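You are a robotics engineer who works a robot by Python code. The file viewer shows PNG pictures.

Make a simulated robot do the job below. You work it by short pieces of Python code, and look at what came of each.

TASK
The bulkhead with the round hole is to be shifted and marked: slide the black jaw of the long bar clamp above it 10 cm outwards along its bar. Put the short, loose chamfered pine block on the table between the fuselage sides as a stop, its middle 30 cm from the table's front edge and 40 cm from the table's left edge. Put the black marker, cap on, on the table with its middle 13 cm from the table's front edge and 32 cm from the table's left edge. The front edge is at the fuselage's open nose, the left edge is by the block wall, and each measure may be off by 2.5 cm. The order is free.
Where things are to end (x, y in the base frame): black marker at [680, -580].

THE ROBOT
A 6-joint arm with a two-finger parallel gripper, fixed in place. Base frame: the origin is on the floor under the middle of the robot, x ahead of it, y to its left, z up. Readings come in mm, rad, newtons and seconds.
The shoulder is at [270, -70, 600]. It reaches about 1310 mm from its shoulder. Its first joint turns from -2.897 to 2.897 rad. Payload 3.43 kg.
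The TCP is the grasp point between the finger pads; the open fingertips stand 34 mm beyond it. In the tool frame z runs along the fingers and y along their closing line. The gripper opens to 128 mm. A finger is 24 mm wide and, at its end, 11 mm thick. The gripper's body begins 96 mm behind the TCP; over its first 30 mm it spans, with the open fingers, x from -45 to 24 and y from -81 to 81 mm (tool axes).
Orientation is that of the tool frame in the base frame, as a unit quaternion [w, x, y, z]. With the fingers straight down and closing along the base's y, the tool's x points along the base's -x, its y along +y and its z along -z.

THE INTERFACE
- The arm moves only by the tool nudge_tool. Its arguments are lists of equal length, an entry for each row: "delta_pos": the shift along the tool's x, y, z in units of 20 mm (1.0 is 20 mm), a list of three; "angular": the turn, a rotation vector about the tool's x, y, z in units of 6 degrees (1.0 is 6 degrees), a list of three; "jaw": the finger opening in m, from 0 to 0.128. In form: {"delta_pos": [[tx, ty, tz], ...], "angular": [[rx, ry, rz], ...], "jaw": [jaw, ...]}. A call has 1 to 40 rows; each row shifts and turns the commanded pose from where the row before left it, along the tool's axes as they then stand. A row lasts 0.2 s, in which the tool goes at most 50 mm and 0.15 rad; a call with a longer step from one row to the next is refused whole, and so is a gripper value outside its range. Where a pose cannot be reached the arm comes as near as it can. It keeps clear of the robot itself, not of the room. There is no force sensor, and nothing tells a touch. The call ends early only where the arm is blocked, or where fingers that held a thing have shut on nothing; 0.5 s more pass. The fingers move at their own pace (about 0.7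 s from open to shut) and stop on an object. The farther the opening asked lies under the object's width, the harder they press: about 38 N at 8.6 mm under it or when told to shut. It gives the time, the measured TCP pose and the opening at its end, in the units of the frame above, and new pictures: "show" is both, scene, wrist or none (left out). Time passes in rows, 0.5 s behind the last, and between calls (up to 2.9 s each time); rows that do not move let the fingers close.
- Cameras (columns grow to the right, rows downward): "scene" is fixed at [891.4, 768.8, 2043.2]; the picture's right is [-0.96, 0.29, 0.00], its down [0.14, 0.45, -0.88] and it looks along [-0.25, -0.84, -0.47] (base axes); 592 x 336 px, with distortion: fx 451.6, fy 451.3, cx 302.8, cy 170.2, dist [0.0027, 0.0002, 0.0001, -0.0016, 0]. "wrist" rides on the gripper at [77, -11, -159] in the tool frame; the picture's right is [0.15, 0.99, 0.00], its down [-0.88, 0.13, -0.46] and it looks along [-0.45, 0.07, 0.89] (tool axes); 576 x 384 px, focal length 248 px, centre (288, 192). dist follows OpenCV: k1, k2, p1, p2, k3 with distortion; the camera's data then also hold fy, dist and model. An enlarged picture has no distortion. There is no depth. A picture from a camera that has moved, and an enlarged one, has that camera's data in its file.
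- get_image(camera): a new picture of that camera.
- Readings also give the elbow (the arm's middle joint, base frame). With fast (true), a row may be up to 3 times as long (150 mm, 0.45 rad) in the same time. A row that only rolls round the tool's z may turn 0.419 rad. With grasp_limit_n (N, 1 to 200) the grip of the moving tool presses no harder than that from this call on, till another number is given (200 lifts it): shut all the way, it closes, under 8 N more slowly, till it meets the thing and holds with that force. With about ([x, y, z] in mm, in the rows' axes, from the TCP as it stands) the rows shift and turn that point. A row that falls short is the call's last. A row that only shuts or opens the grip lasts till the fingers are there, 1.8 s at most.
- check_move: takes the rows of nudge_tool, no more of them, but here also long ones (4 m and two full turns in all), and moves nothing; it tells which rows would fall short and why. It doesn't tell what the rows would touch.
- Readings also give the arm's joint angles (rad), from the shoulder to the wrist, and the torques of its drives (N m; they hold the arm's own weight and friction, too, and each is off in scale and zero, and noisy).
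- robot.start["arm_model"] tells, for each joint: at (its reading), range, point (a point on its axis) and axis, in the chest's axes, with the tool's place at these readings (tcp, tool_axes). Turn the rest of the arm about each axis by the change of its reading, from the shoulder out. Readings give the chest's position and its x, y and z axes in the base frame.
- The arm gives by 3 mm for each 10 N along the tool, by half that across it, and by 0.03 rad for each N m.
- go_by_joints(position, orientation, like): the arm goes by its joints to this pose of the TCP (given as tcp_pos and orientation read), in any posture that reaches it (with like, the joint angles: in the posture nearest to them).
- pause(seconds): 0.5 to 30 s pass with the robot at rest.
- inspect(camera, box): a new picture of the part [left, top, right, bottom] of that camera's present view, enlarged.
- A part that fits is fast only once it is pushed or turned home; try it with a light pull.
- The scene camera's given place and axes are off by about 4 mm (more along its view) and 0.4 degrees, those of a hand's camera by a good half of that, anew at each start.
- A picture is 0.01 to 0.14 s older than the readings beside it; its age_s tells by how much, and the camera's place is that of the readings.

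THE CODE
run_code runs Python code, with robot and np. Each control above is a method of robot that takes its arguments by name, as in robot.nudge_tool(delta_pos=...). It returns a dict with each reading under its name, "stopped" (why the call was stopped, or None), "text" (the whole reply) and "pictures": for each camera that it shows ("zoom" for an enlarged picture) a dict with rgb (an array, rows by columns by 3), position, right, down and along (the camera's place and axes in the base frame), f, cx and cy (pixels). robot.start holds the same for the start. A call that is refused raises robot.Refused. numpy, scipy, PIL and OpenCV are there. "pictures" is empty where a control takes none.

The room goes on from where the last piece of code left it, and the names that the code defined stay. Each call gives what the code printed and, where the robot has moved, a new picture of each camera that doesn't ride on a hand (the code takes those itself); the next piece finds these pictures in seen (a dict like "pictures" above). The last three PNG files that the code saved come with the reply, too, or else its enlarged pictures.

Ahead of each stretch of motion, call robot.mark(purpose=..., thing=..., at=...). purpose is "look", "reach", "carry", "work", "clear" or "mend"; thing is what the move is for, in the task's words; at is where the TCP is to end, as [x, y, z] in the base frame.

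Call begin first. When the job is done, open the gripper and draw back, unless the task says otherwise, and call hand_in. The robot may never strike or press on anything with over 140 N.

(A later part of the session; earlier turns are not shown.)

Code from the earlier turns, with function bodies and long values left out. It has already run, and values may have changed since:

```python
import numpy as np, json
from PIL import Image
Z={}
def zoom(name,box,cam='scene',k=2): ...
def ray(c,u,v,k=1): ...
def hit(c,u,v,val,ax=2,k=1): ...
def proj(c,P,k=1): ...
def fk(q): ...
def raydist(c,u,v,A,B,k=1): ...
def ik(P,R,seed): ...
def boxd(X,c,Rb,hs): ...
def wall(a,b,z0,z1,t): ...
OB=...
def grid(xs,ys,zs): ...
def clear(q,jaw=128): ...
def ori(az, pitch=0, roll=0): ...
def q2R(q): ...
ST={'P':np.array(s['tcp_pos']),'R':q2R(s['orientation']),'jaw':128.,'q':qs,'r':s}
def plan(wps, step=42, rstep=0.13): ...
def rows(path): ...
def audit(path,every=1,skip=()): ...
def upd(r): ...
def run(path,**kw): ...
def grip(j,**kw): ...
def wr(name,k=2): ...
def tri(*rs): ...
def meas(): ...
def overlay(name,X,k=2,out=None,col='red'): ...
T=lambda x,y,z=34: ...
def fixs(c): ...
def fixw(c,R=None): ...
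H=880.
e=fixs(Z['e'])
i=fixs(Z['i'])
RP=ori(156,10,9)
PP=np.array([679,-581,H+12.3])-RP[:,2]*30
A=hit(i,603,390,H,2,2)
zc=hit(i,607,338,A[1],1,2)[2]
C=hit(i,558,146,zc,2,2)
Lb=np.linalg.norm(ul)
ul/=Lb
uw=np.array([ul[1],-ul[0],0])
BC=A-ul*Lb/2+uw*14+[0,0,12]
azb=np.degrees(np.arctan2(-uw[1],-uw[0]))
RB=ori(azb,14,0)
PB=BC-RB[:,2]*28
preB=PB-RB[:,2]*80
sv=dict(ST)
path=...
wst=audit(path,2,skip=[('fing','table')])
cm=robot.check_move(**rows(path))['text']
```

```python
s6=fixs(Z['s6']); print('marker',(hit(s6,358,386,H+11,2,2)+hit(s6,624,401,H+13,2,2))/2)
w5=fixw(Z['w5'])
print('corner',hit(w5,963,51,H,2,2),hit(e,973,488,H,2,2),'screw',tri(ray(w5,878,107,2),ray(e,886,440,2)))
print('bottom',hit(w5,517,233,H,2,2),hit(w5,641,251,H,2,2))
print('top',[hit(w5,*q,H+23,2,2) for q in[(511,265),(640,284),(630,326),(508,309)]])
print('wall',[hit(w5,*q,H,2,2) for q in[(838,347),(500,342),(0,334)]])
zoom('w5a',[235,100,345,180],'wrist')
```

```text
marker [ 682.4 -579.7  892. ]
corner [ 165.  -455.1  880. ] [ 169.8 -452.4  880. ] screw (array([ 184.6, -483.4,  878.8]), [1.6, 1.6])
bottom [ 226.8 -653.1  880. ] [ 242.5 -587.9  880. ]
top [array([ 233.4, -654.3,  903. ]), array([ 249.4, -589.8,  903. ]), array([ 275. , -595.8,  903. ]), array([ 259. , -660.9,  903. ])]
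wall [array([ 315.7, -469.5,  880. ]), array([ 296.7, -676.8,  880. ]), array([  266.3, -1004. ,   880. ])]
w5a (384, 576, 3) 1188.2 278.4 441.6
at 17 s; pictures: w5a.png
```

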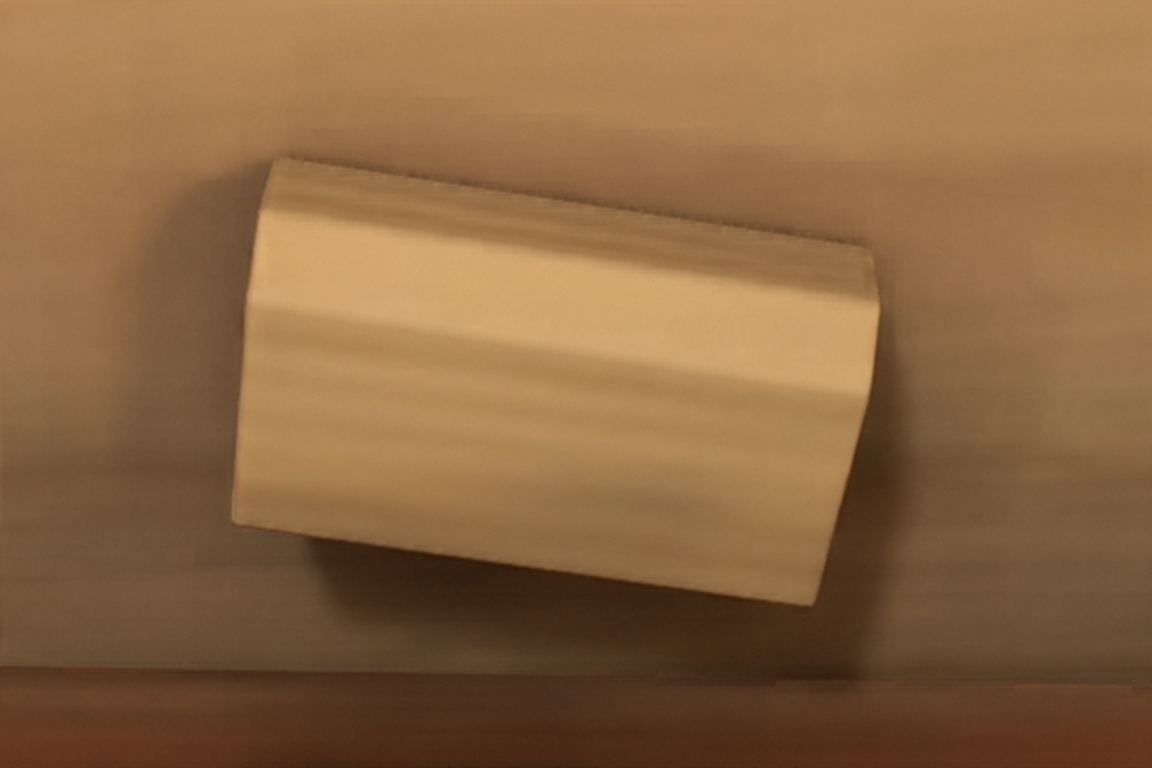

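```python
BC=np.array([252.5,-624.5,H+12]); PB=BC-RB[:,2]*28.5
path=plan([(PB,RB,92)],step=24)
if audit(path,2,skip=[('fing','table')])>10:
    robot.mark(purpose='reach',thing='chamfered pine block',at=PB.tolist()); run(path); grip(0,grasp_limit_n=25); wr('w6')
RQ=ori(90,14,0); PQ=np.array([599,-751,H+12.3])-RQ[:,2]*28.5
path=plan([((232,-600,970),RB,0),((228,-450,995),ori(164,14),0),((290,-348,1000),ori(152,14),0),((410,-348,1000),ori(132,14),0),((520,-470,1000),ori(110,14),0),((590,-690,980),RQ,0),(PQ+[0,0,14],RQ,0)],step=42)
path+=[(PQ+[0,0,6],RQ,0),(PQ,RQ,0)]
audit(path,2,skip=[('fing','table')]); print(robot.check_move(**rows(path))['text'])
```

```text
0 [ 229.2 -617.4  987.7] [1.76, 0.02, 1.52, 0.24, 1.59, -1.51] 0.0 [(41.3, 'body', 'R'), (44.1, 'fing', 'R')]
2 [ 239.2 -620.7  946.9] [1.74, 0.02, 1.61, 0.24, 1.5, -1.51] 0.0 [(31.1, 'body', 'R'), (34.7, 'fing', 'R')]
4 [ 245.8 -622.9  919.7] [1.73, 0.02, 1.66, 0.25, 1.44, -1.51] 0.0 [(24.3, 'body', 'R'), (28.4, 'fing', 'R')]
worst 24.3
t 17.9 stopped None tcp [249.3, -618.7, 918.9] cmd [ 245.8 -622.9  919.7] rot err [ 0.3  0.2 -0.1] open 91.7 q [1.721, 0.005, 0.0, 1.674, 0.244, 1.436, -1.51] tq [1.59, -23.47, 2.5, -15.33, 0.63, -0.48, -0.75]
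t 19.8 stopped None tcp [249.3, -618.9, 919.4] cmd [ 245.8 -622.9  919.7] rot err [ 0.   0.1 -0. ] open 67.1 q [1.723, 0.007, 0.0, 1.672, 0.244, 1.442, -1.51] tq [2.4, -22.11, 2.78, -14.42, 0.51, -0.62, -0.74]
0 [ 241.4 -618.8  935.3] [1.73, 0.01, 1.64, 0.24, 1.48, -1.51] 0.0 [(29.1, 'body', 'R'), (40.0, 'fing', 'R')]
2 [ 230.1 -568.   980.9] [1.77, -0.07, 1.63, 0.24, 1.57, -1.52] 0.0 [(44.2, 'body', 'R'), (55.9, 'fing', 'R')]
4 [ 228.2 -485.2  992.3] [1.82, -0.21, 1.74, 0.24, 1.61, -1.54] 0.0 [(60.8, 'body', 'R'), (65.2, 'fing', 'R')]
6 [ 239.7 -403.5  997.6] [1.85, -0.36, 1.84, 0.24, 1.64, -1.47] 0.0 [(75.0, 'body', 'R'), (79.2, 'fing', 'R')]
8 [ 294.3 -348.  1000. ] [1.69, -0.48, 1.91, 0.23, 1.62, -1.16] 0.0 [(60.0, 'body', 'R'), (101.4, 'flange', 'R')]
10 [ 376.5 -348.  1000. ] [1.32, -0.49, 1.91, 0.13, 1.52, -0.58] 0.0 [(50.6, 'body', 'R'), (101.1, 'flange', 'R')]
12 [ 453.2 -369.6 1000. ] [1.04, -0.41, 1.87, 0.02, 1.44, -0.07] 0.0 [(82.7, 'fing', 'square'), (83.6, 'body', 'R')]
14 [ 502.2 -437.  1000. ] [0.99, -0.27, 1.77, -0.04, 1.4, 0.15] 0.0 [(59.3, 'fing', 'square'), (95.9, 'body', 'R')]
16 [ 539.  -512.1  999.2] [0.99, -0.12, 1.65, -0.07, 1.39, 0.31] 0.0 [(58.3, 'fing', 'square'), (121.1, 'fore', 'R')]
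18 [ 565.8 -591.1  994.1] [1.02, 0.02, 1.51, -0.1, 1.39, 0.4] 0.0 [(75.1, 'fing', 'square'), (111.4, 'fore', 'R')]
20 [ 586.1 -671.5  983.6] [1.05, 0.17, 1.35, -0.12, 1.41, 0.5] 0.0 [(100.9, 'fore', 'R'), (116.1, 'body', 'L')]
22 [ 597.6 -733.   946.4] [1.07, 0.27, 1.29, -0.12, 1.37, 0.51] 0.0 [(90.0, 'fore', 'R'), (108.3, 'body', 'L')]
24 [ 599.  -744.1  926. ] [1.08, 0.29, 1.3, -0.12, 1.33, 0.51] 0.0 [(88.1, 'fore', 'R'), (107.9, 'body', 'L')]
25 [ 599.  -744.1  920. ] [1.08, 0.29, 1.32, -0.12, 1.32, 0.51] 0.0 [(88.2, 'fore', 'R'), (107.9, 'body', 'L')]
worst 29.1
every row is in reach
at 20 s; pictures: scene, w6.png
```

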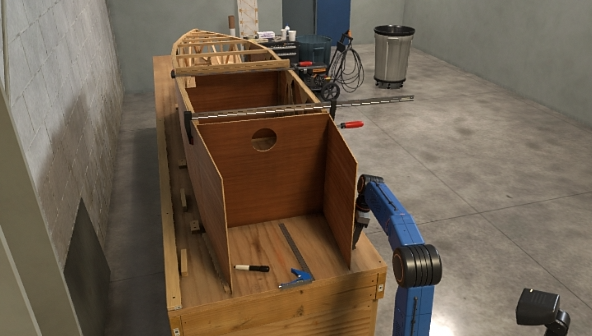

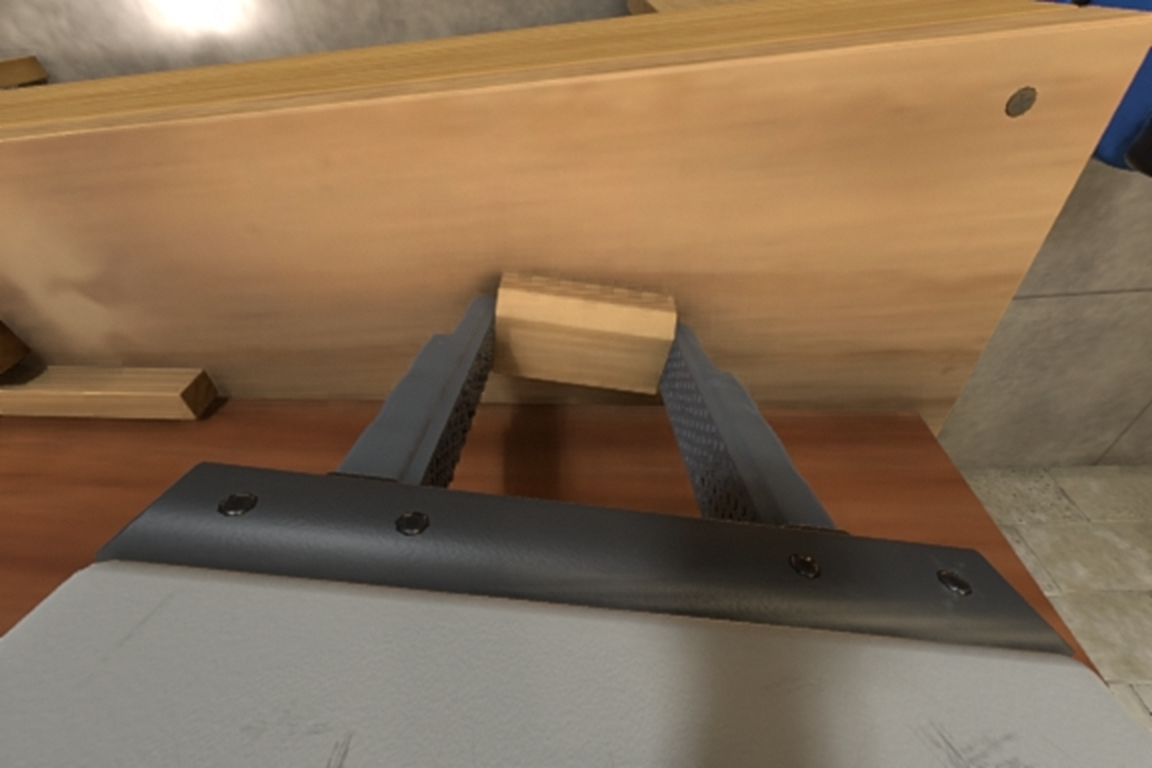

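```python
robot.mark(purpose='carry',thing='chamfered pine block',at=PQ.tolist()); run(path); wr('w7'); zoom('s7',[205,205,325,295]); zoom('g2',[305,92,365,132])
```

```text
t 25.6 stopped None tcp [601.4, -740.7, 917.9] cmd [ 599.  -744.1  920. ] rot err [ 0.1 -0.4 -0.3] open 67.1 q [1.073, 0.279, 0.0, 1.328, -0.124, 1.311, 0.511] tq [2.29, -32.59, 2.63, -13.43, 0.51, -0.24, -0.73]
s7 (335, 592, 3) 1677.6 436.0 -129.3
g2 (335, 592, 3) 3767.7 26.8 653.4
at 26 s; pictures: scene, w7.png, s7.png, g2.png
```

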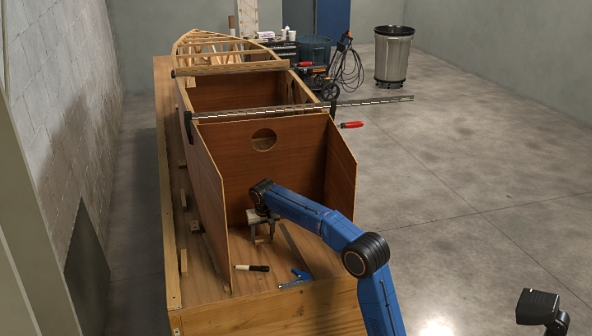

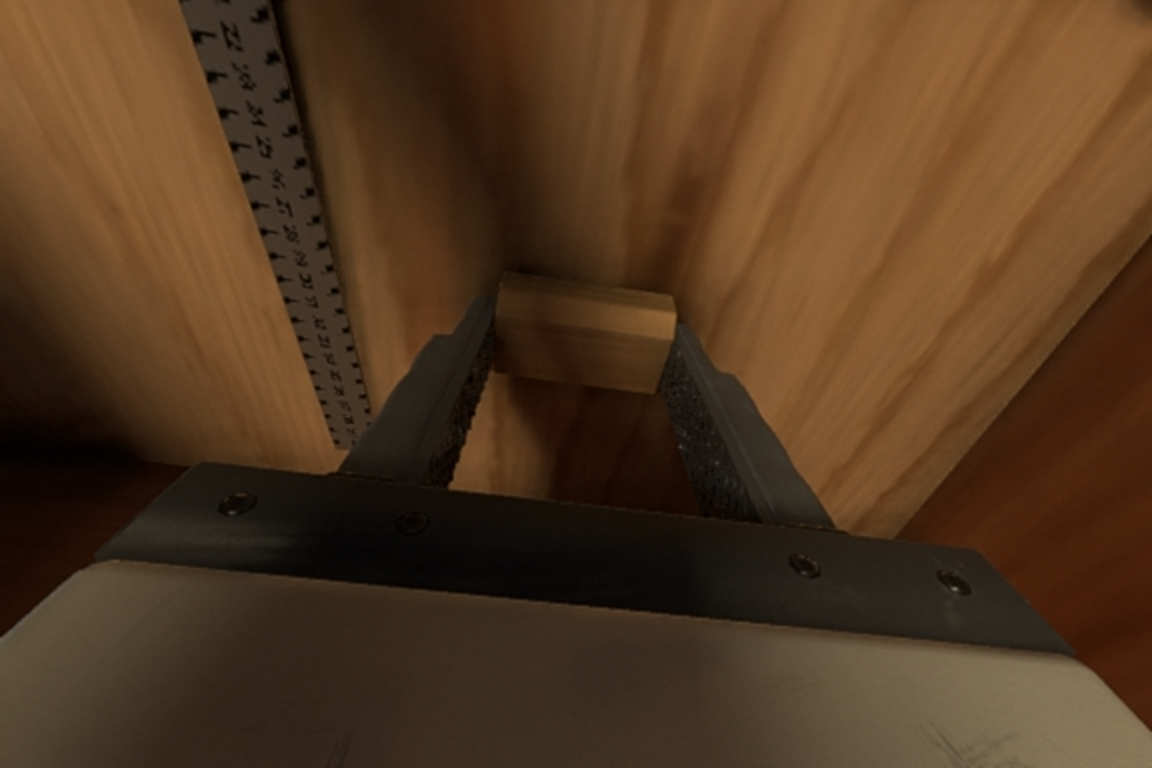

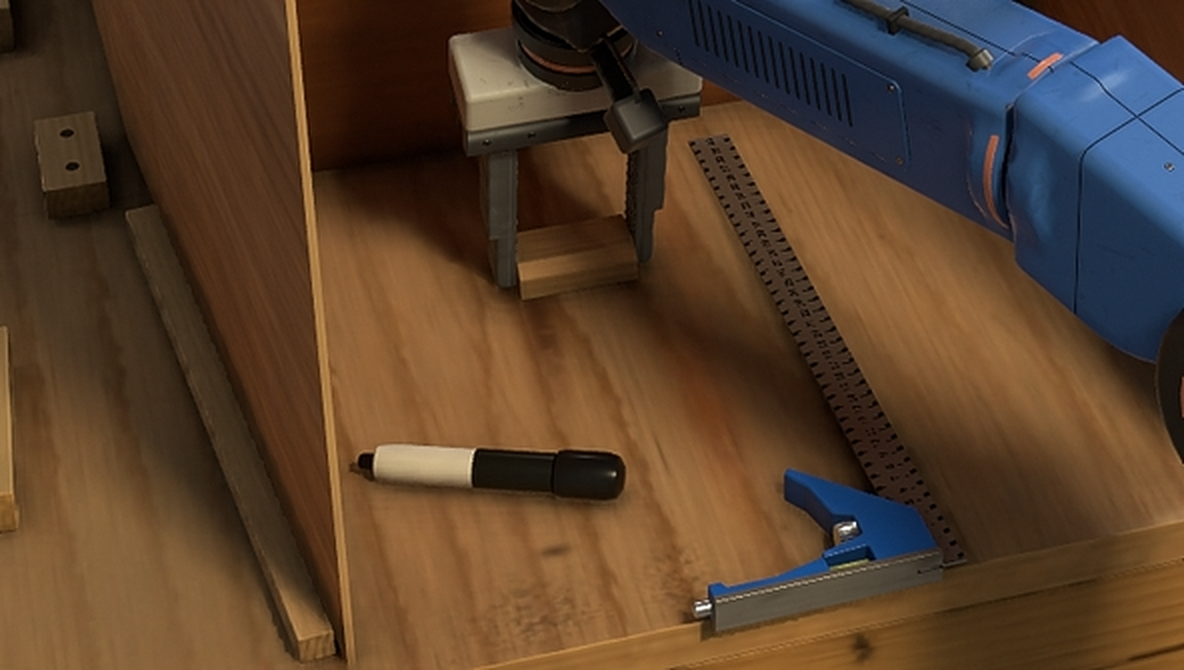

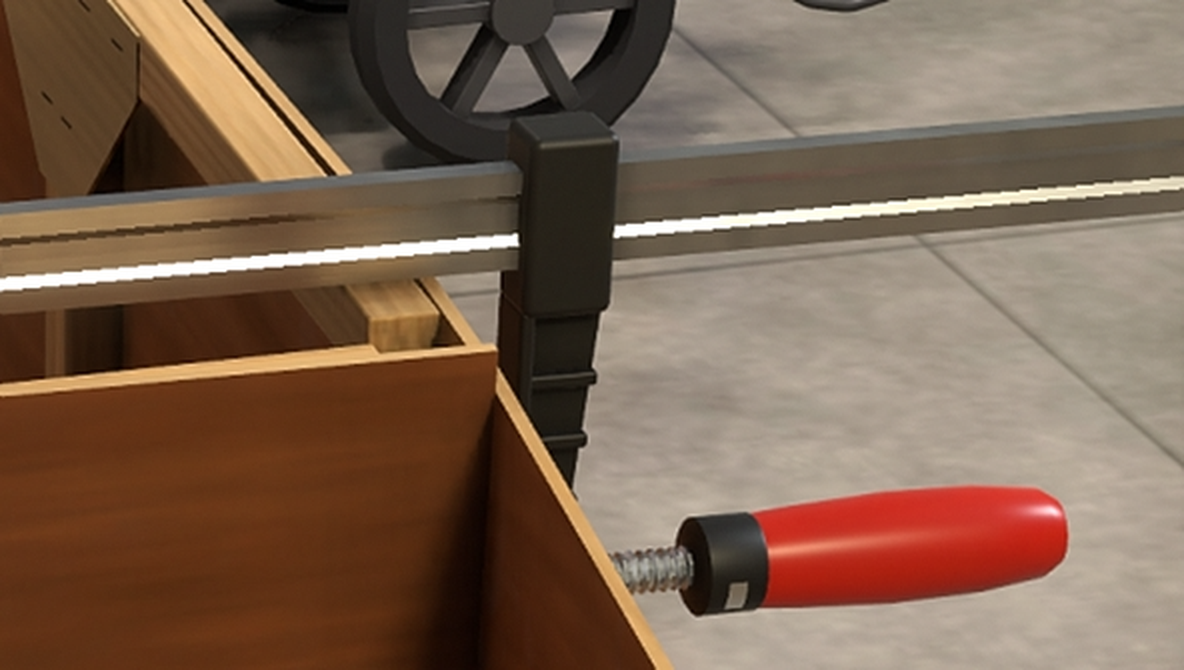

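```python
s7=fixs(Z['s7']); print('block',hit(s7,522,299,H,2,2),hit(s7,637,279,H,2,2))
g=fixs(Z['g2'])
TR=hit(g,497,350,-879,1,2); print('bulk top corner',TR,'side top',hit(g,497,375,-877,1,2)); X=hit(g,425,280,TR[2],2,2); print('bar crossing',X)
for y in(X[1],X[1]+15):
    print('bar',hit(g,520,172,y,1,2),hit(g,520,272,y,1,2),'head',[hit(g,*q,y+7,1,2) for q in[(532,143),(618,136),(526,315),(608,308)]])
OB['R']=wall((319,-470),(266,-1050),H,1360,6)
OB['bar']=wall((-150,-935),(825,-935),1366,1405,20); OB['handle']=wall((80,-935),(270,-935),1262,1302,44)
RC=ori(90,90,0); print(RC)
sv=dict(ST); ST['jaw']=88
path=plan([(PQ-RQ[:,2]*60,RQ,88),((535,-665,1270),ori(90,55),75),((430,-650,1470),ori(90,84),60),((310,-665,1510),RC,52),((228,-745,1470),RC,50),((226,-825,1415),RC,50)],step=46,rstep=0.14)
wst=audit(path,1,skip=[('fing','table')]); cm=robot.check_move(**rows(path))['text']; print(cm); ST.update(sv)
```

```text
block [ 635.6 -729.1  880. ] [ 569.8 -728.5  880. ]
bulk top corner [ 272.2 -879.  1370.4] side top [ 272.8 -877.  1364.6]
bar crossing [ 273.  -930.5 1370.4]
bar [ 248.3 -930.5 1396.6] [ 247.4 -930.5 1369.8] head [array([ 248. , -923.5, 1406.7]), array([ 224.9, -923.5, 1406.2]), array([ 248. , -923.5, 1360.9]), array([ 225.7, -923.5, 1360.4])]
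bar [ 254.  -915.5 1402.3] [ 253.  -915.5 1375.8] head [array([ 253.7, -908.5, 1412.3]), array([ 230.8, -908.5, 1411.9]), array([ 253.7, -908.5, 1366.9]), array([ 231.6, -908.5, 1366.4])]
[[-0.  1.  0.]
 [ 0.  0. -1.]
 [-1.  0. -0.]]
0 [ 599.  -739.7  937.2] [1.08, 0.28, 1.29, -0.12, 1.35, 0.51] 0.0 [(89.8, 'fore', 'R'), (107.5, 'body', 'L')]
1 [ 599.  -731.2  971.6] [1.07, 0.28, 1.23, -0.12, 1.42, 0.51] 0.0 [(91.9, 'fore', 'R'), (106.7, 'body', 'L')]
2 [ 597.5 -720.6 1014.7] [1.05, 0.24, 1.21, -0.17, 1.41, 0.53] 0.0 [(99.9, 'fore', 'R'), (106.1, 'body', 'L')]
3 [ 592.4 -709.7 1057.4] [1.03, 0.19, 1.21, -0.22, 1.37, 0.55] 0.0 [(107.8, 'fore', 'R'), (109.0, 'body', 'L')]
4 [ 584.4 -698.8 1099.7] [1.01, 0.14, 1.2, -0.28, 1.34, 0.56] 0.0 [(114.3, 'fore', 'R'), (114.8, 'body', 'L')]
5 [ 574.2 -688.5 1141.7] [1.0, 0.1, 1.19, -0.34, 1.31, 0.57] 0.0 [(119.5, 'fore', 'R'), (123.0, 'body', 'L')]
6 [ 562.3 -679.2 1183.4] [0.98, 0.06, 1.18, -0.4, 1.27, 0.58] 0.0 [(123.5, 'fore', 'R'), (133.0, 'body', 'L')]
7 [ 549.4 -671.2 1225.1] [0.98, 0.03, 1.17, -0.46, 1.23, 0.59] 0.0 [(126.3, 'fore', 'R'), (144.3, 'body', 'L')]
8 [ 536.  -665.3 1267. ] [0.97, 0.0, 1.15, -0.52, 1.18, 0.59] 0.0 [(127.5, 'fore', 'R'), (137.0, 'body', 'R')]
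9 [ 522.  -661.1 1308.9] [0.98, -0.02, 1.12, -0.56, 1.14, 0.58] 0.0 [(122.4, 'body', 'R'), (127.7, 'fore', 'R')]
10 [ 506.6 -657.4 1350.4] [0.99, -0.03, 1.08, -0.59, 1.1, 0.56] 0.0 [(110.9, 'body', 'R'), (123.7, 'cam', 'R')]
11 [ 488.7 -654.2 1390.9] [1.01, -0.04, 1.04, -0.61, 1.06, 0.54] 0.0 [(101.5, 'body', 'R'), (106.4, 'cam', 'R')]
12 [ 467.  -651.6 1429.5] [1.04, -0.05, 1.01, -0.62, 0.99, 0.52] 0.0 [(89.2, 'cam', 'R'), (99.5, 'body', 'R')]
13 [ 438.5 -650.1 1463.3] [1.1, -0.07, 1.02, -0.62, 0.88, 0.5] 0.0 [(68.9, 'cam', 'R'), (101.9, 'body', 'R')]
14 [ 400.6 -651.4 1486. ] [1.2, -0.09, 1.01, -0.53, 0.8, 0.42] 0.0 [(48.3, 'cam', 'R'), (109.4, 'body', 'R')]
15 [ 359.2 -656.  1501.2] [1.31, -0.09, 1.0, -0.38, 0.75, 0.3] 0.0 [(41.7, 'cam', 'R'), (105.0, 'flange', 'R')]
16 [ 316.3 -663.5 1509.8] [1.44, -0.1, 1.0, -0.21, 0.68, 0.17] 0.0 [(44.1, 'cam', 'R'), (99.3, 'fore', 'R')]
17 [ 276.8 -681.5 1504. ] [1.55, -0.08, 1.01, -0.03, 0.65, 0.02] 0.0 [(41.8, 'cam', 'R'), (89.7, 'fore', 'R')]
18 [ 245.6 -709.5 1489.7] [1.64, -0.05, 1.02, 0.11, 0.61, -0.09] 0.0 [(45.7, 'cam', 'R'), (76.2, 'fore', 'R')]
19 [ 228.  -744.6 1470.2] [1.67, -0.02, 1.03, 0.19, 0.57, -0.16] 0.0 [(46.3, 'cam', 'R'), (59.3, 'fore', 'R')]
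20 [ 226.6 -781.9 1446.3] [1.67, 0.02, 1.05, 0.2, 0.51, -0.17] 0.0 [(37.4, 'cam', 'R'), (38.6, 'fore', 'R')]
21 [ 226.1 -810.8 1425.6] [1.66, 0.05, 1.06, 0.2, 0.47, -0.18] 0.0 [(28.1, 'fore', 'R'), (34.6, 'cam', 'R')]
22 [ 226. -825. 1415.] [1.66, 0.07, 1.07, 0.21, 0.44, -0.19] 0.0 [(25.9, 'fore', 'R'), (31.1, 'body', 'R')]
worst 25.9
every row is in reach
at 26 s; pictures: scene
```

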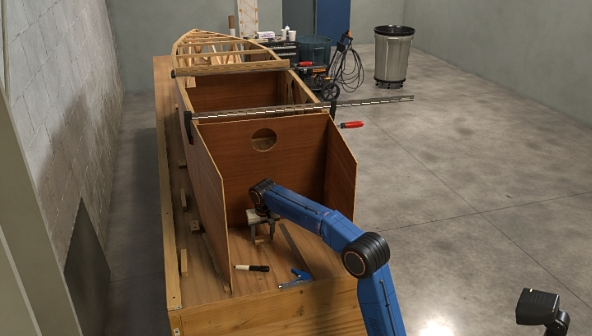

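```python
robot.mark(purpose='clear',thing='chamfered pine block',at=(PQ-RQ[:,2]*60).tolist()); grip(88)
ST['P']=ST['P']+[2.5,3.5,-1.5]
robot.mark(purpose='reach',thing='black jaw of the long bar clamp',at=[226,-825,1415]); run(path); wr('w8'); zoom('w8a',[200,60,400,200],'wrist'); zoom('s8',[290,80,410,160])
```

```text
t 26.5 stopped None tcp [601.2, -741.6, 916.2] cmd [ 599.  -744.1  920. ] rot err [ 0.2 -0.1  0.1] open 87.8 q [1.073, 0.281, 0.0, 1.328, -0.122, 1.312, 0.518] tq [2.64, -35.97, 2.46, -16.52, 0.13, -0.55, -0.75]
t 31.7 stopped None tcp [226.8, -820.9, 1415.9] cmd [ 226. -825. 1415.] rot err [-0.1 -0.3 -0.2] open 49.3 q [1.66, 0.058, 0.0, 1.072, 0.209, 0.443, -0.19] tq [3.19, -23.76, 2.21, -14.48, 0.32, -1.7, -0.81]
w8a (384, 576, 3) 679.0 255.1 362.1
s8 (335, 592, 3) 1885.8 98.6 377.1
at 32 s; pictures: scene, w8.png, w8a.png, s8.png
```

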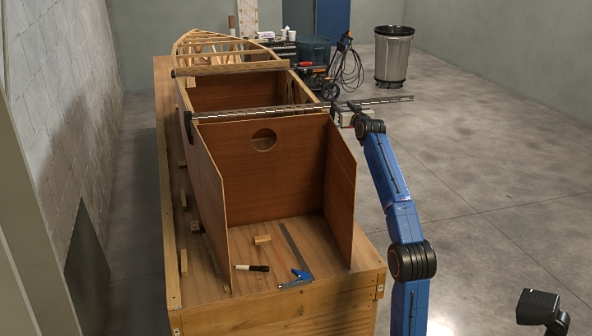

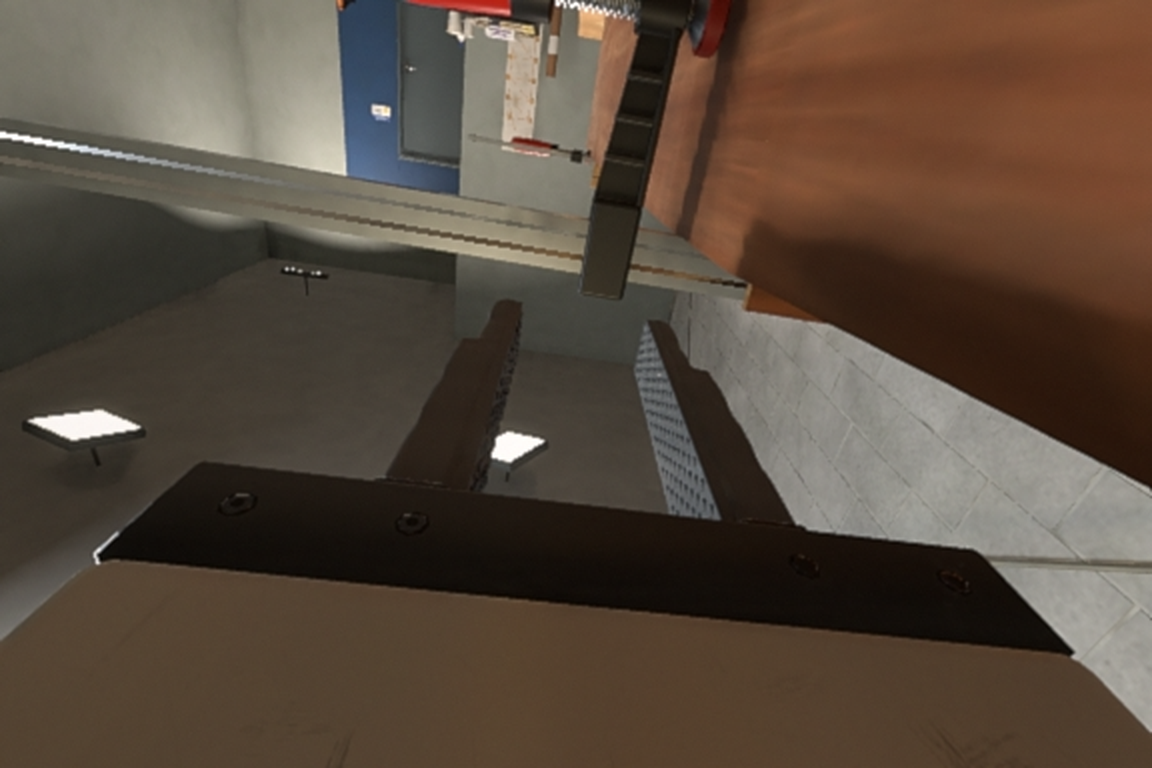

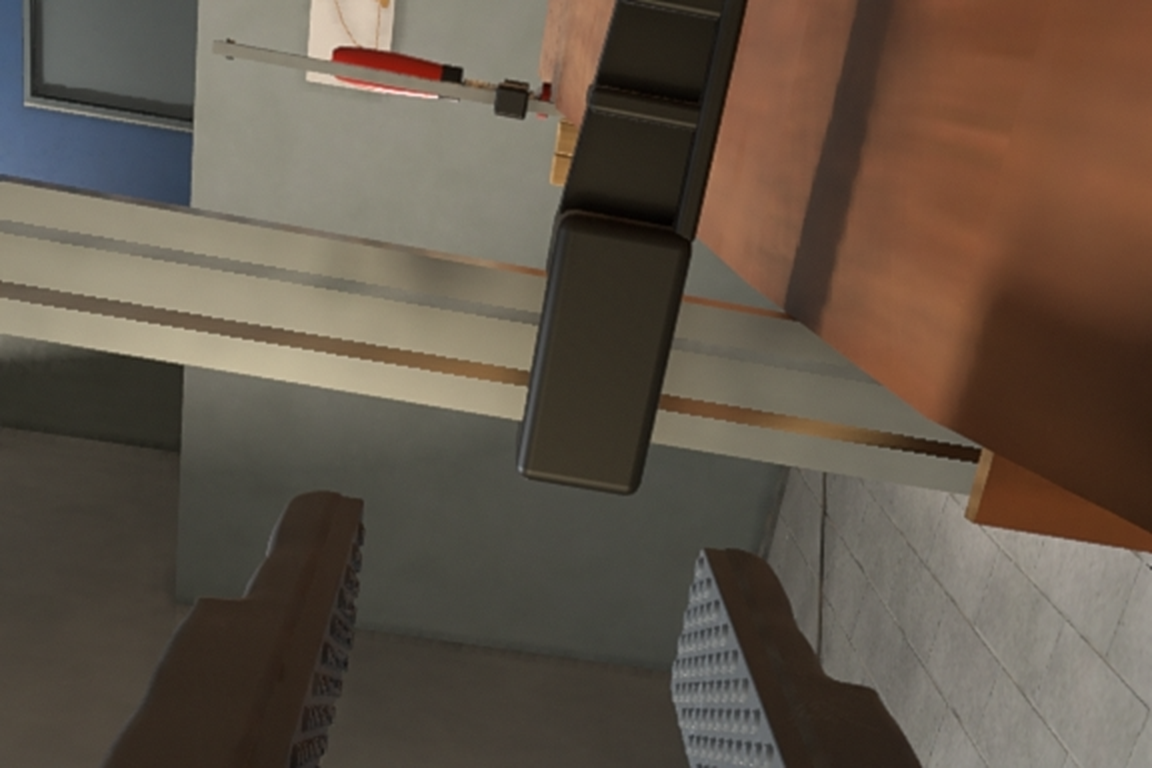

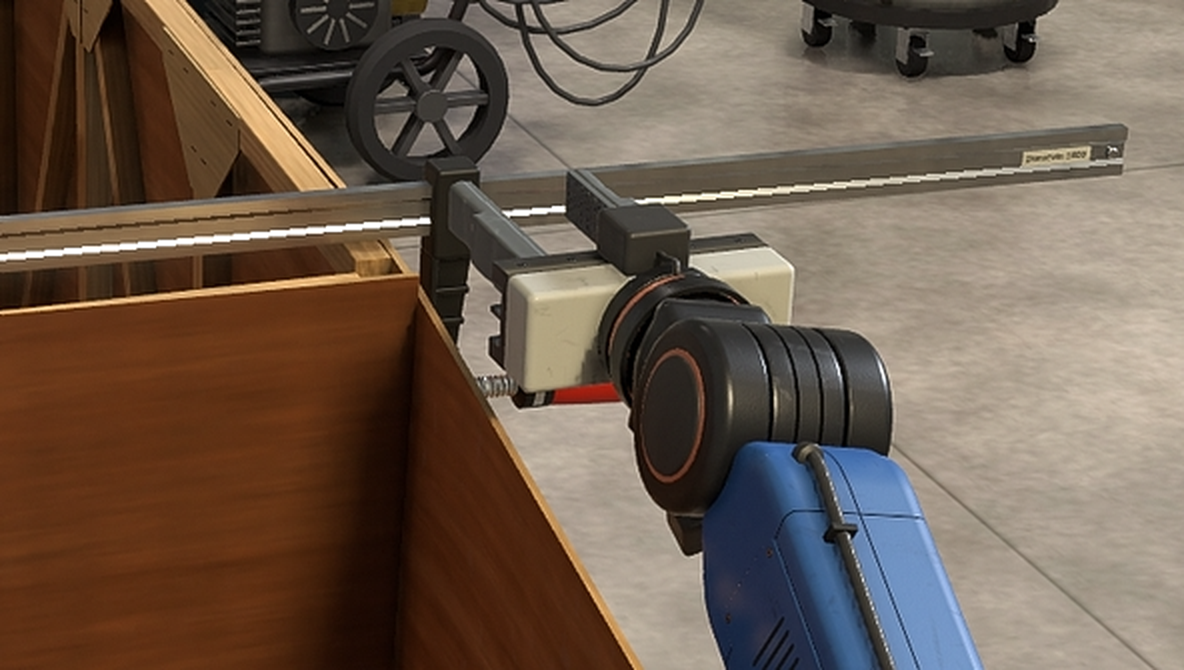

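```python
a8=fixw(Z['w8a']); w8=fixw(Z['w8']); Pm,Rm=meas()
for n,wu,su in[('top in',(636,491),(532,143)),('top out',(520,475),(618,136)),('bot in',(690,236),(526,315)),('bot out',(561,216),(608,308)),('bulk',(975,522),(497,350))]:
    print(n,tri(ray(a8,*wu,2),ray(g,*su,2)))
zoom('s9',[322,92,372,125]); Z['s9']=fixs(Z['s9']); Z['w8a_f']=a8; Image.open('w8a.png').save('w8a_f.png')
tips=Pm+grid([-12,12],[-24.7,24.7],[34])@Rm.T
overlay('s9',tips); overlay('w8a_f',tips); print([proj(Z['s9'],t,2) for t in tips])
```

```text
top in (array([ 249.3, -914.4, 1411.6]), [2.6, 2.6])
top out (array([ 226.9, -912.8, 1411.4]), [2.5, 2.5])
bot in (array([ 249.5, -915.9, 1365.2]), [1.9, 1.9])
bot out (array([ 227. , -915.6, 1365. ]), [2.4, 2.4])
bulk (array([ 285.3, -841. , 1387.3]), [1.9, 1.9])
s9 (335, 592, 3) 4562.4 -151.2 791.1
[array([611.7, 159.5]), array([381.8, 183.6]), array([605.8, 272.4]), array([377.2, 297.1])]
at 32 s; pictures: w8a_f.png, s9_o.png, w8a_f_o.png
```

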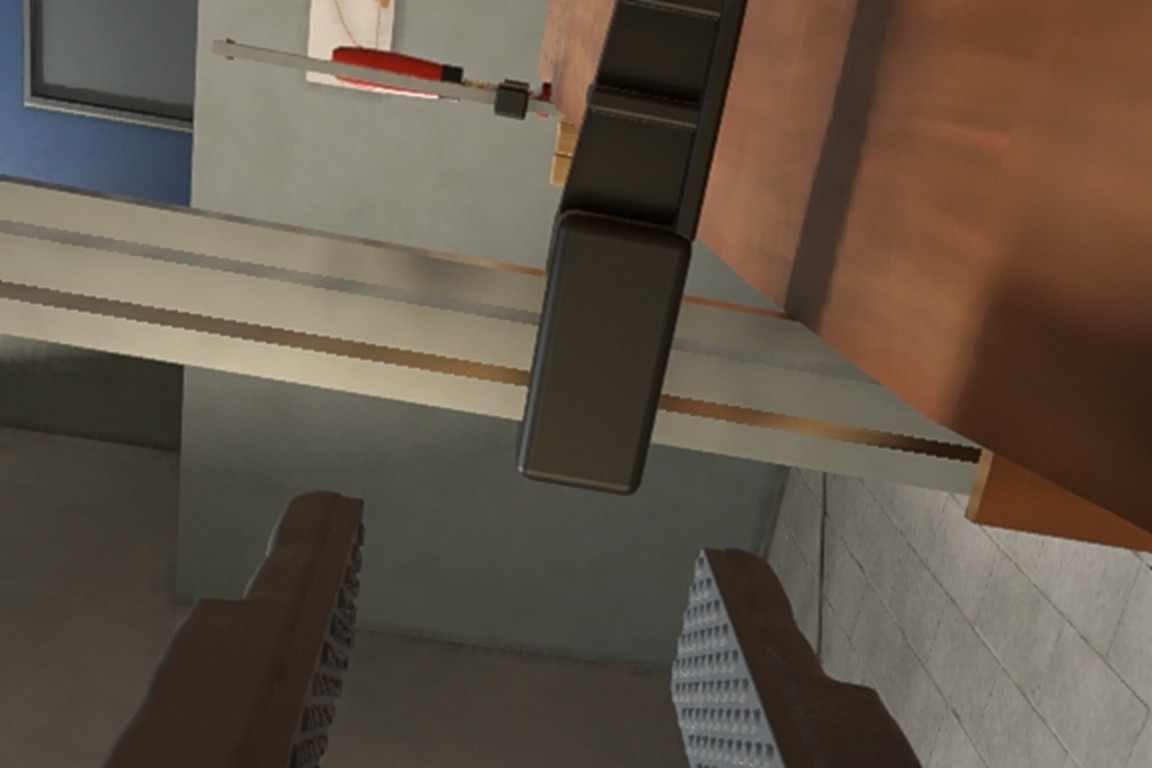

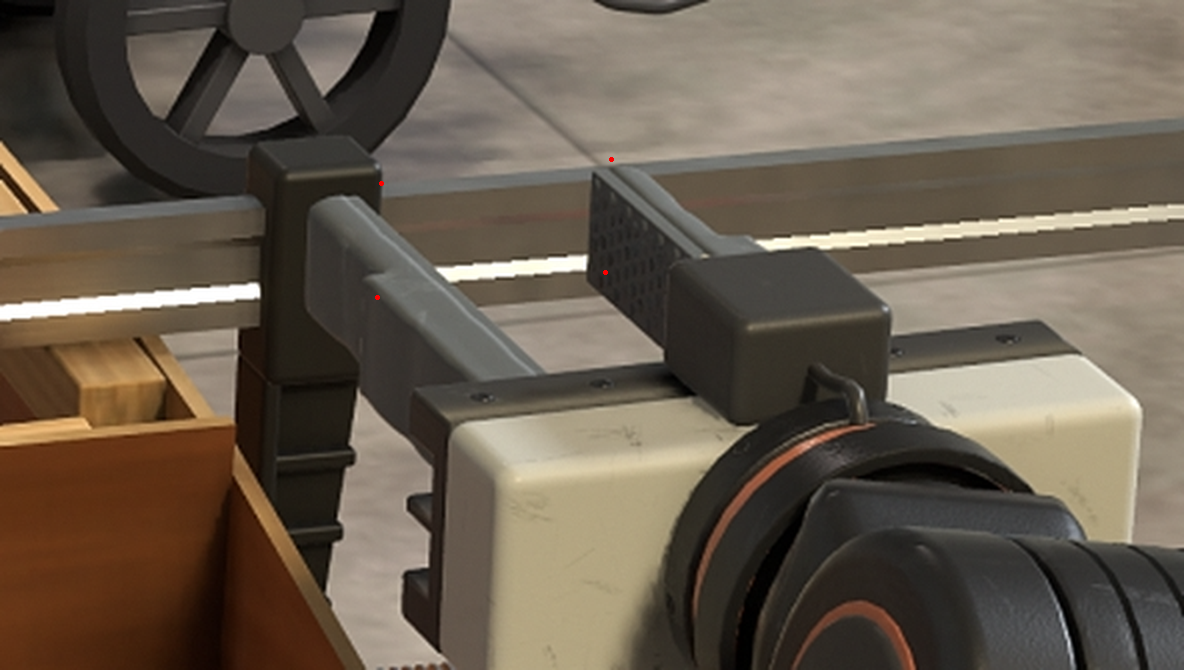

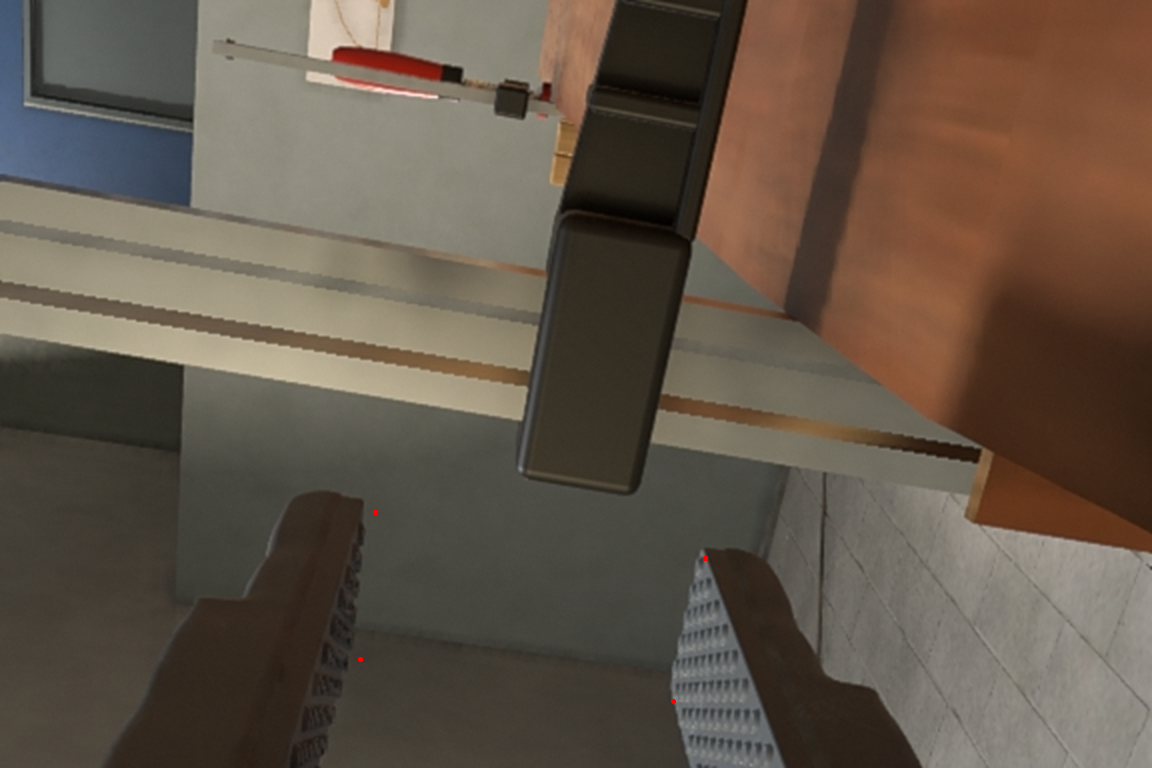

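```python
def offs(c,obs):
    E=[]
    for X,uv in obs:
        o,d=ray(c,*uv,2); E.append(X-(o+d*((X-o)@d)))
    return np.mean(E,0)
def sh(c,d): c=dict(c); c['position']=c['position']+d; return c
T=lambda x,y,z=34: Pm+Rm@np.array([x,y,z])
ds_=offs(Z['s9'],[(T(-12,-25),(593,170)),(T(12,-25),(588,281)),(T(-12,25),(358,195))]); dw=offs(a8,[(T(12,-25),(362,499)),(T(12,25),(701,548))]); print(ds_,dw)
g_=sh(g,ds_); a_=sh(a8,dw); w_=sh(w8,dw); HD=[]
for n,wu,su in[('top in',(636,491),(532,143)),('top out',(520,475),(618,136)),('bot in',(690,236),(526,315)),('bot out',(561,216),(608,308))]:
    X=tri(ray(a_,*wu,2),ray(g_,*su,2)); print(n,X); HD.append(X[0])
HD=np.array(HD)
def plane(c,p1,p2):
    o,d1=ray(c,*p1,2); n=np.cross(d1,ray(c,*p2,2)[1]); n/=np.linalg.norm(n); return n,n@o
def lineat(pl1,pl2,x): return np.linalg.solve(np.array([pl1[0],pl2[0],[1,0,0]]),[pl1[1],pl2[1],x])
top=(plane(a_,(0,334),(970,494)),plane(g_,(0,214),(1184,118))); bot=(plane(a_,(0,183),(790,320)),plane(g_,(0,316),(1184,212)))
for x in(130,238,280): print('bar top front',lineat(*top,x),'bottom front',lineat(*bot,x))
xi=HD[[0,2],0].mean()
print('on inner face:',[hit(g_,*q,xi,0,2) for q in[(532,143),(511,121),(520,172),(515,163),(520,272)]])
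print('wall top',tri(ray(a_,985,450,2),ray(g_,499,372,2)),hit(a_,790,315,-925,1,2))
zoom('s10',[318,95,346,125],k=2)
```

```text
[-4.   0.9  2.1] [1.5 0.5 1.4]
top in (array([ 248.5, -910.3, 1413.4]), [0.2, 0.2])
top out (array([ 226.2, -909.1, 1413.3]), [0.0, 0.0])
bot in (array([ 248.8, -910.3, 1367.6]), [0.3, 0.3])
bot out (array([ 226.5, -910.3, 1367.4]), [0.0, 0.0])
bar top front [ 130.  -913.3 1402.5] bottom front [ 130.  -913.6 1376.6]
bar top front [ 238.  -913.8 1404.5] bottom front [ 238.  -913.4 1378.6]
bar top front [ 280.  -914.  1405.3] bottom front [ 280.  -913.3 1379.3]
on inner face: [array([ 248.7, -910.2, 1413.4]), array([ 248.7, -925.6, 1413.9]), array([ 248.7, -918. , 1403.1]), array([ 248.7, -921.7, 1404.2]), array([ 248.7, -915.5, 1377.5])]
wall top (array([ 282.7, -840. , 1381.1]), [1.4, 1.4]) [ 272.5 -925.  1380.1]
s10 (335, 592, 3) 5023.6 -29.1 837.3
at 32 s; pictures: s10.png
```

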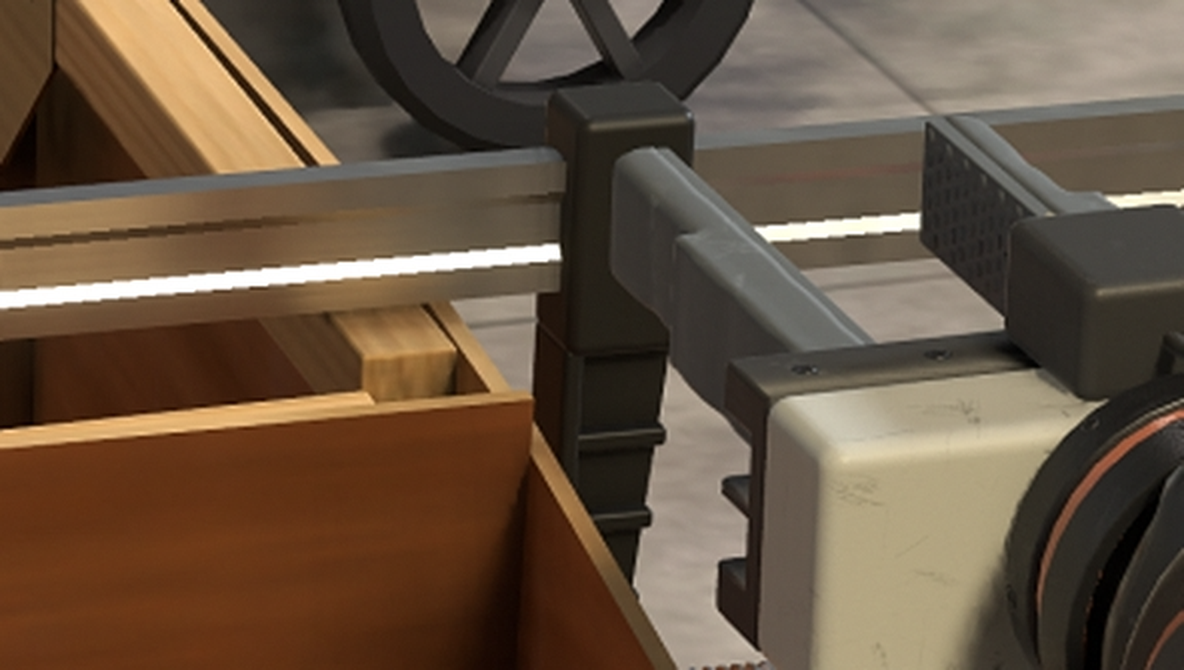

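```python
zoom('s11',[335,110,455,250])
OB['R']=wall((318,-470),(263,-1050),H,1360,6); OB['R2']=wall((298,-680),(263,-1050),H,1381,6); OB['bulk']=wall((283,-843),(810,-843),1300,1389,8)
OB['bar']=wall((-150,-918),(825,-918),1378,1404,6); OB['handle']=wall((85,-918),(270,-918),1270,1310,40)
PC=np.array([237.5,-900,1418.5])
q,e_=ik(PC,RC,ST['q']); print(q,e_,clear(q,44)[:8])
```

```text
s11 (335, 592, 3) 1077.7 75.7 143.9
[ 1.6  0.2  0.   0.9  0.1  0.5 -0.1] 4.7207418486052355e-08 [(9.2, 'fore', 'R'), (13.1, 'cam', 'R2'), (13.2, 'cam', 'R'), (13.2, 'fing', 'bar'), (13.2, 'wrist', 'R2'), (13.8, 'body', 'R2'), (15.0, 'flange', 'R2'), (17.8, 'fing', 'bulk')]
at 32 s; pictures: s11.png
```

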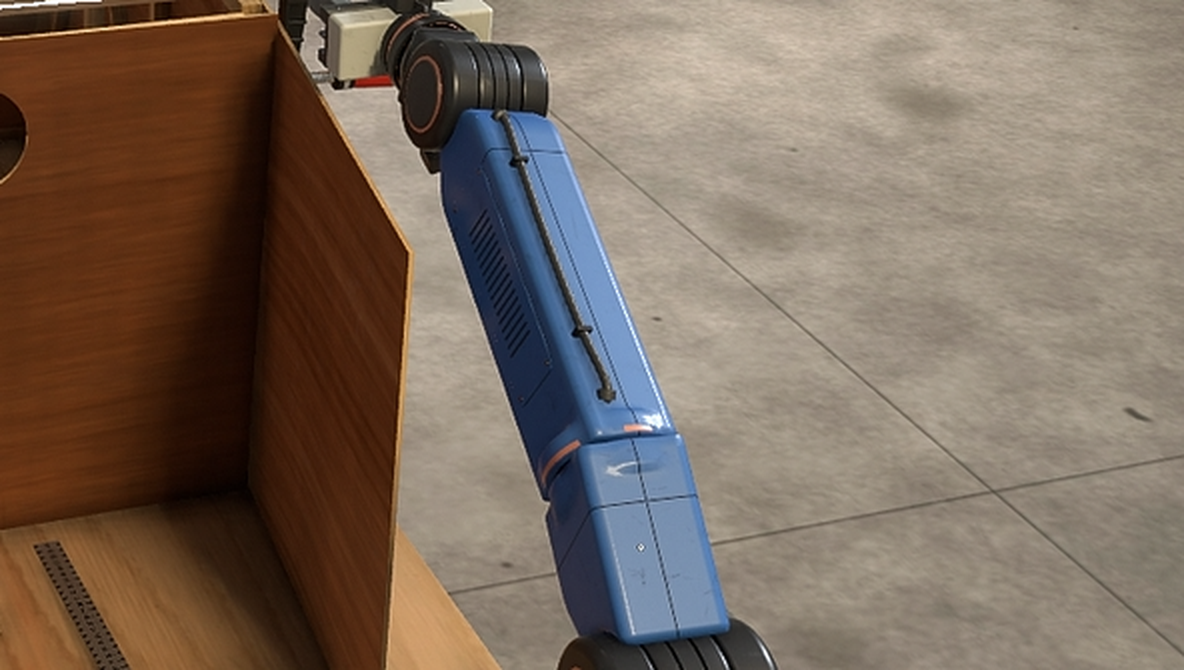

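```python
print(T(12,0))
dlt=np.array([237.4,-933,1406.3])-T(12,0); print(dlt)
PC=ST['P']+dlt
path=plan([(PC+[0,40,1],RC,46),(PC,RC,44)],step=24)
robot.mark(purpose='reach',thing='black jaw of the long bar clamp',at=PC.tolist()); run(path); wr('w9'); zoom('w9a',[220,100,370,200],'wrist'); zoom('s12',[312,88,362,122])
```

```text
[ 226.8 -855.  1404.1]
[ 10.6 -78.    2.2]
t 33.4 stopped None tcp [235.0, -901.0, 1416.1] cmd [ 236.6 -903.  1417.2] rot err [-0.2 -0.3  0.1] open 46.6 q [1.635, 0.223, 0.0, 0.852, 0.141, 0.492, -0.122] tq [2.63, -28.14, 2.79, -12.15, -0.24, -0.39, -0.82]
w9a (384, 576, 3) 950.5 261.1 353.3
s12 (335, 592, 3) 4441.2 -40.7 808.9
at 33 s; pictures: scene, w9.png, w9a.png, s12.png
```

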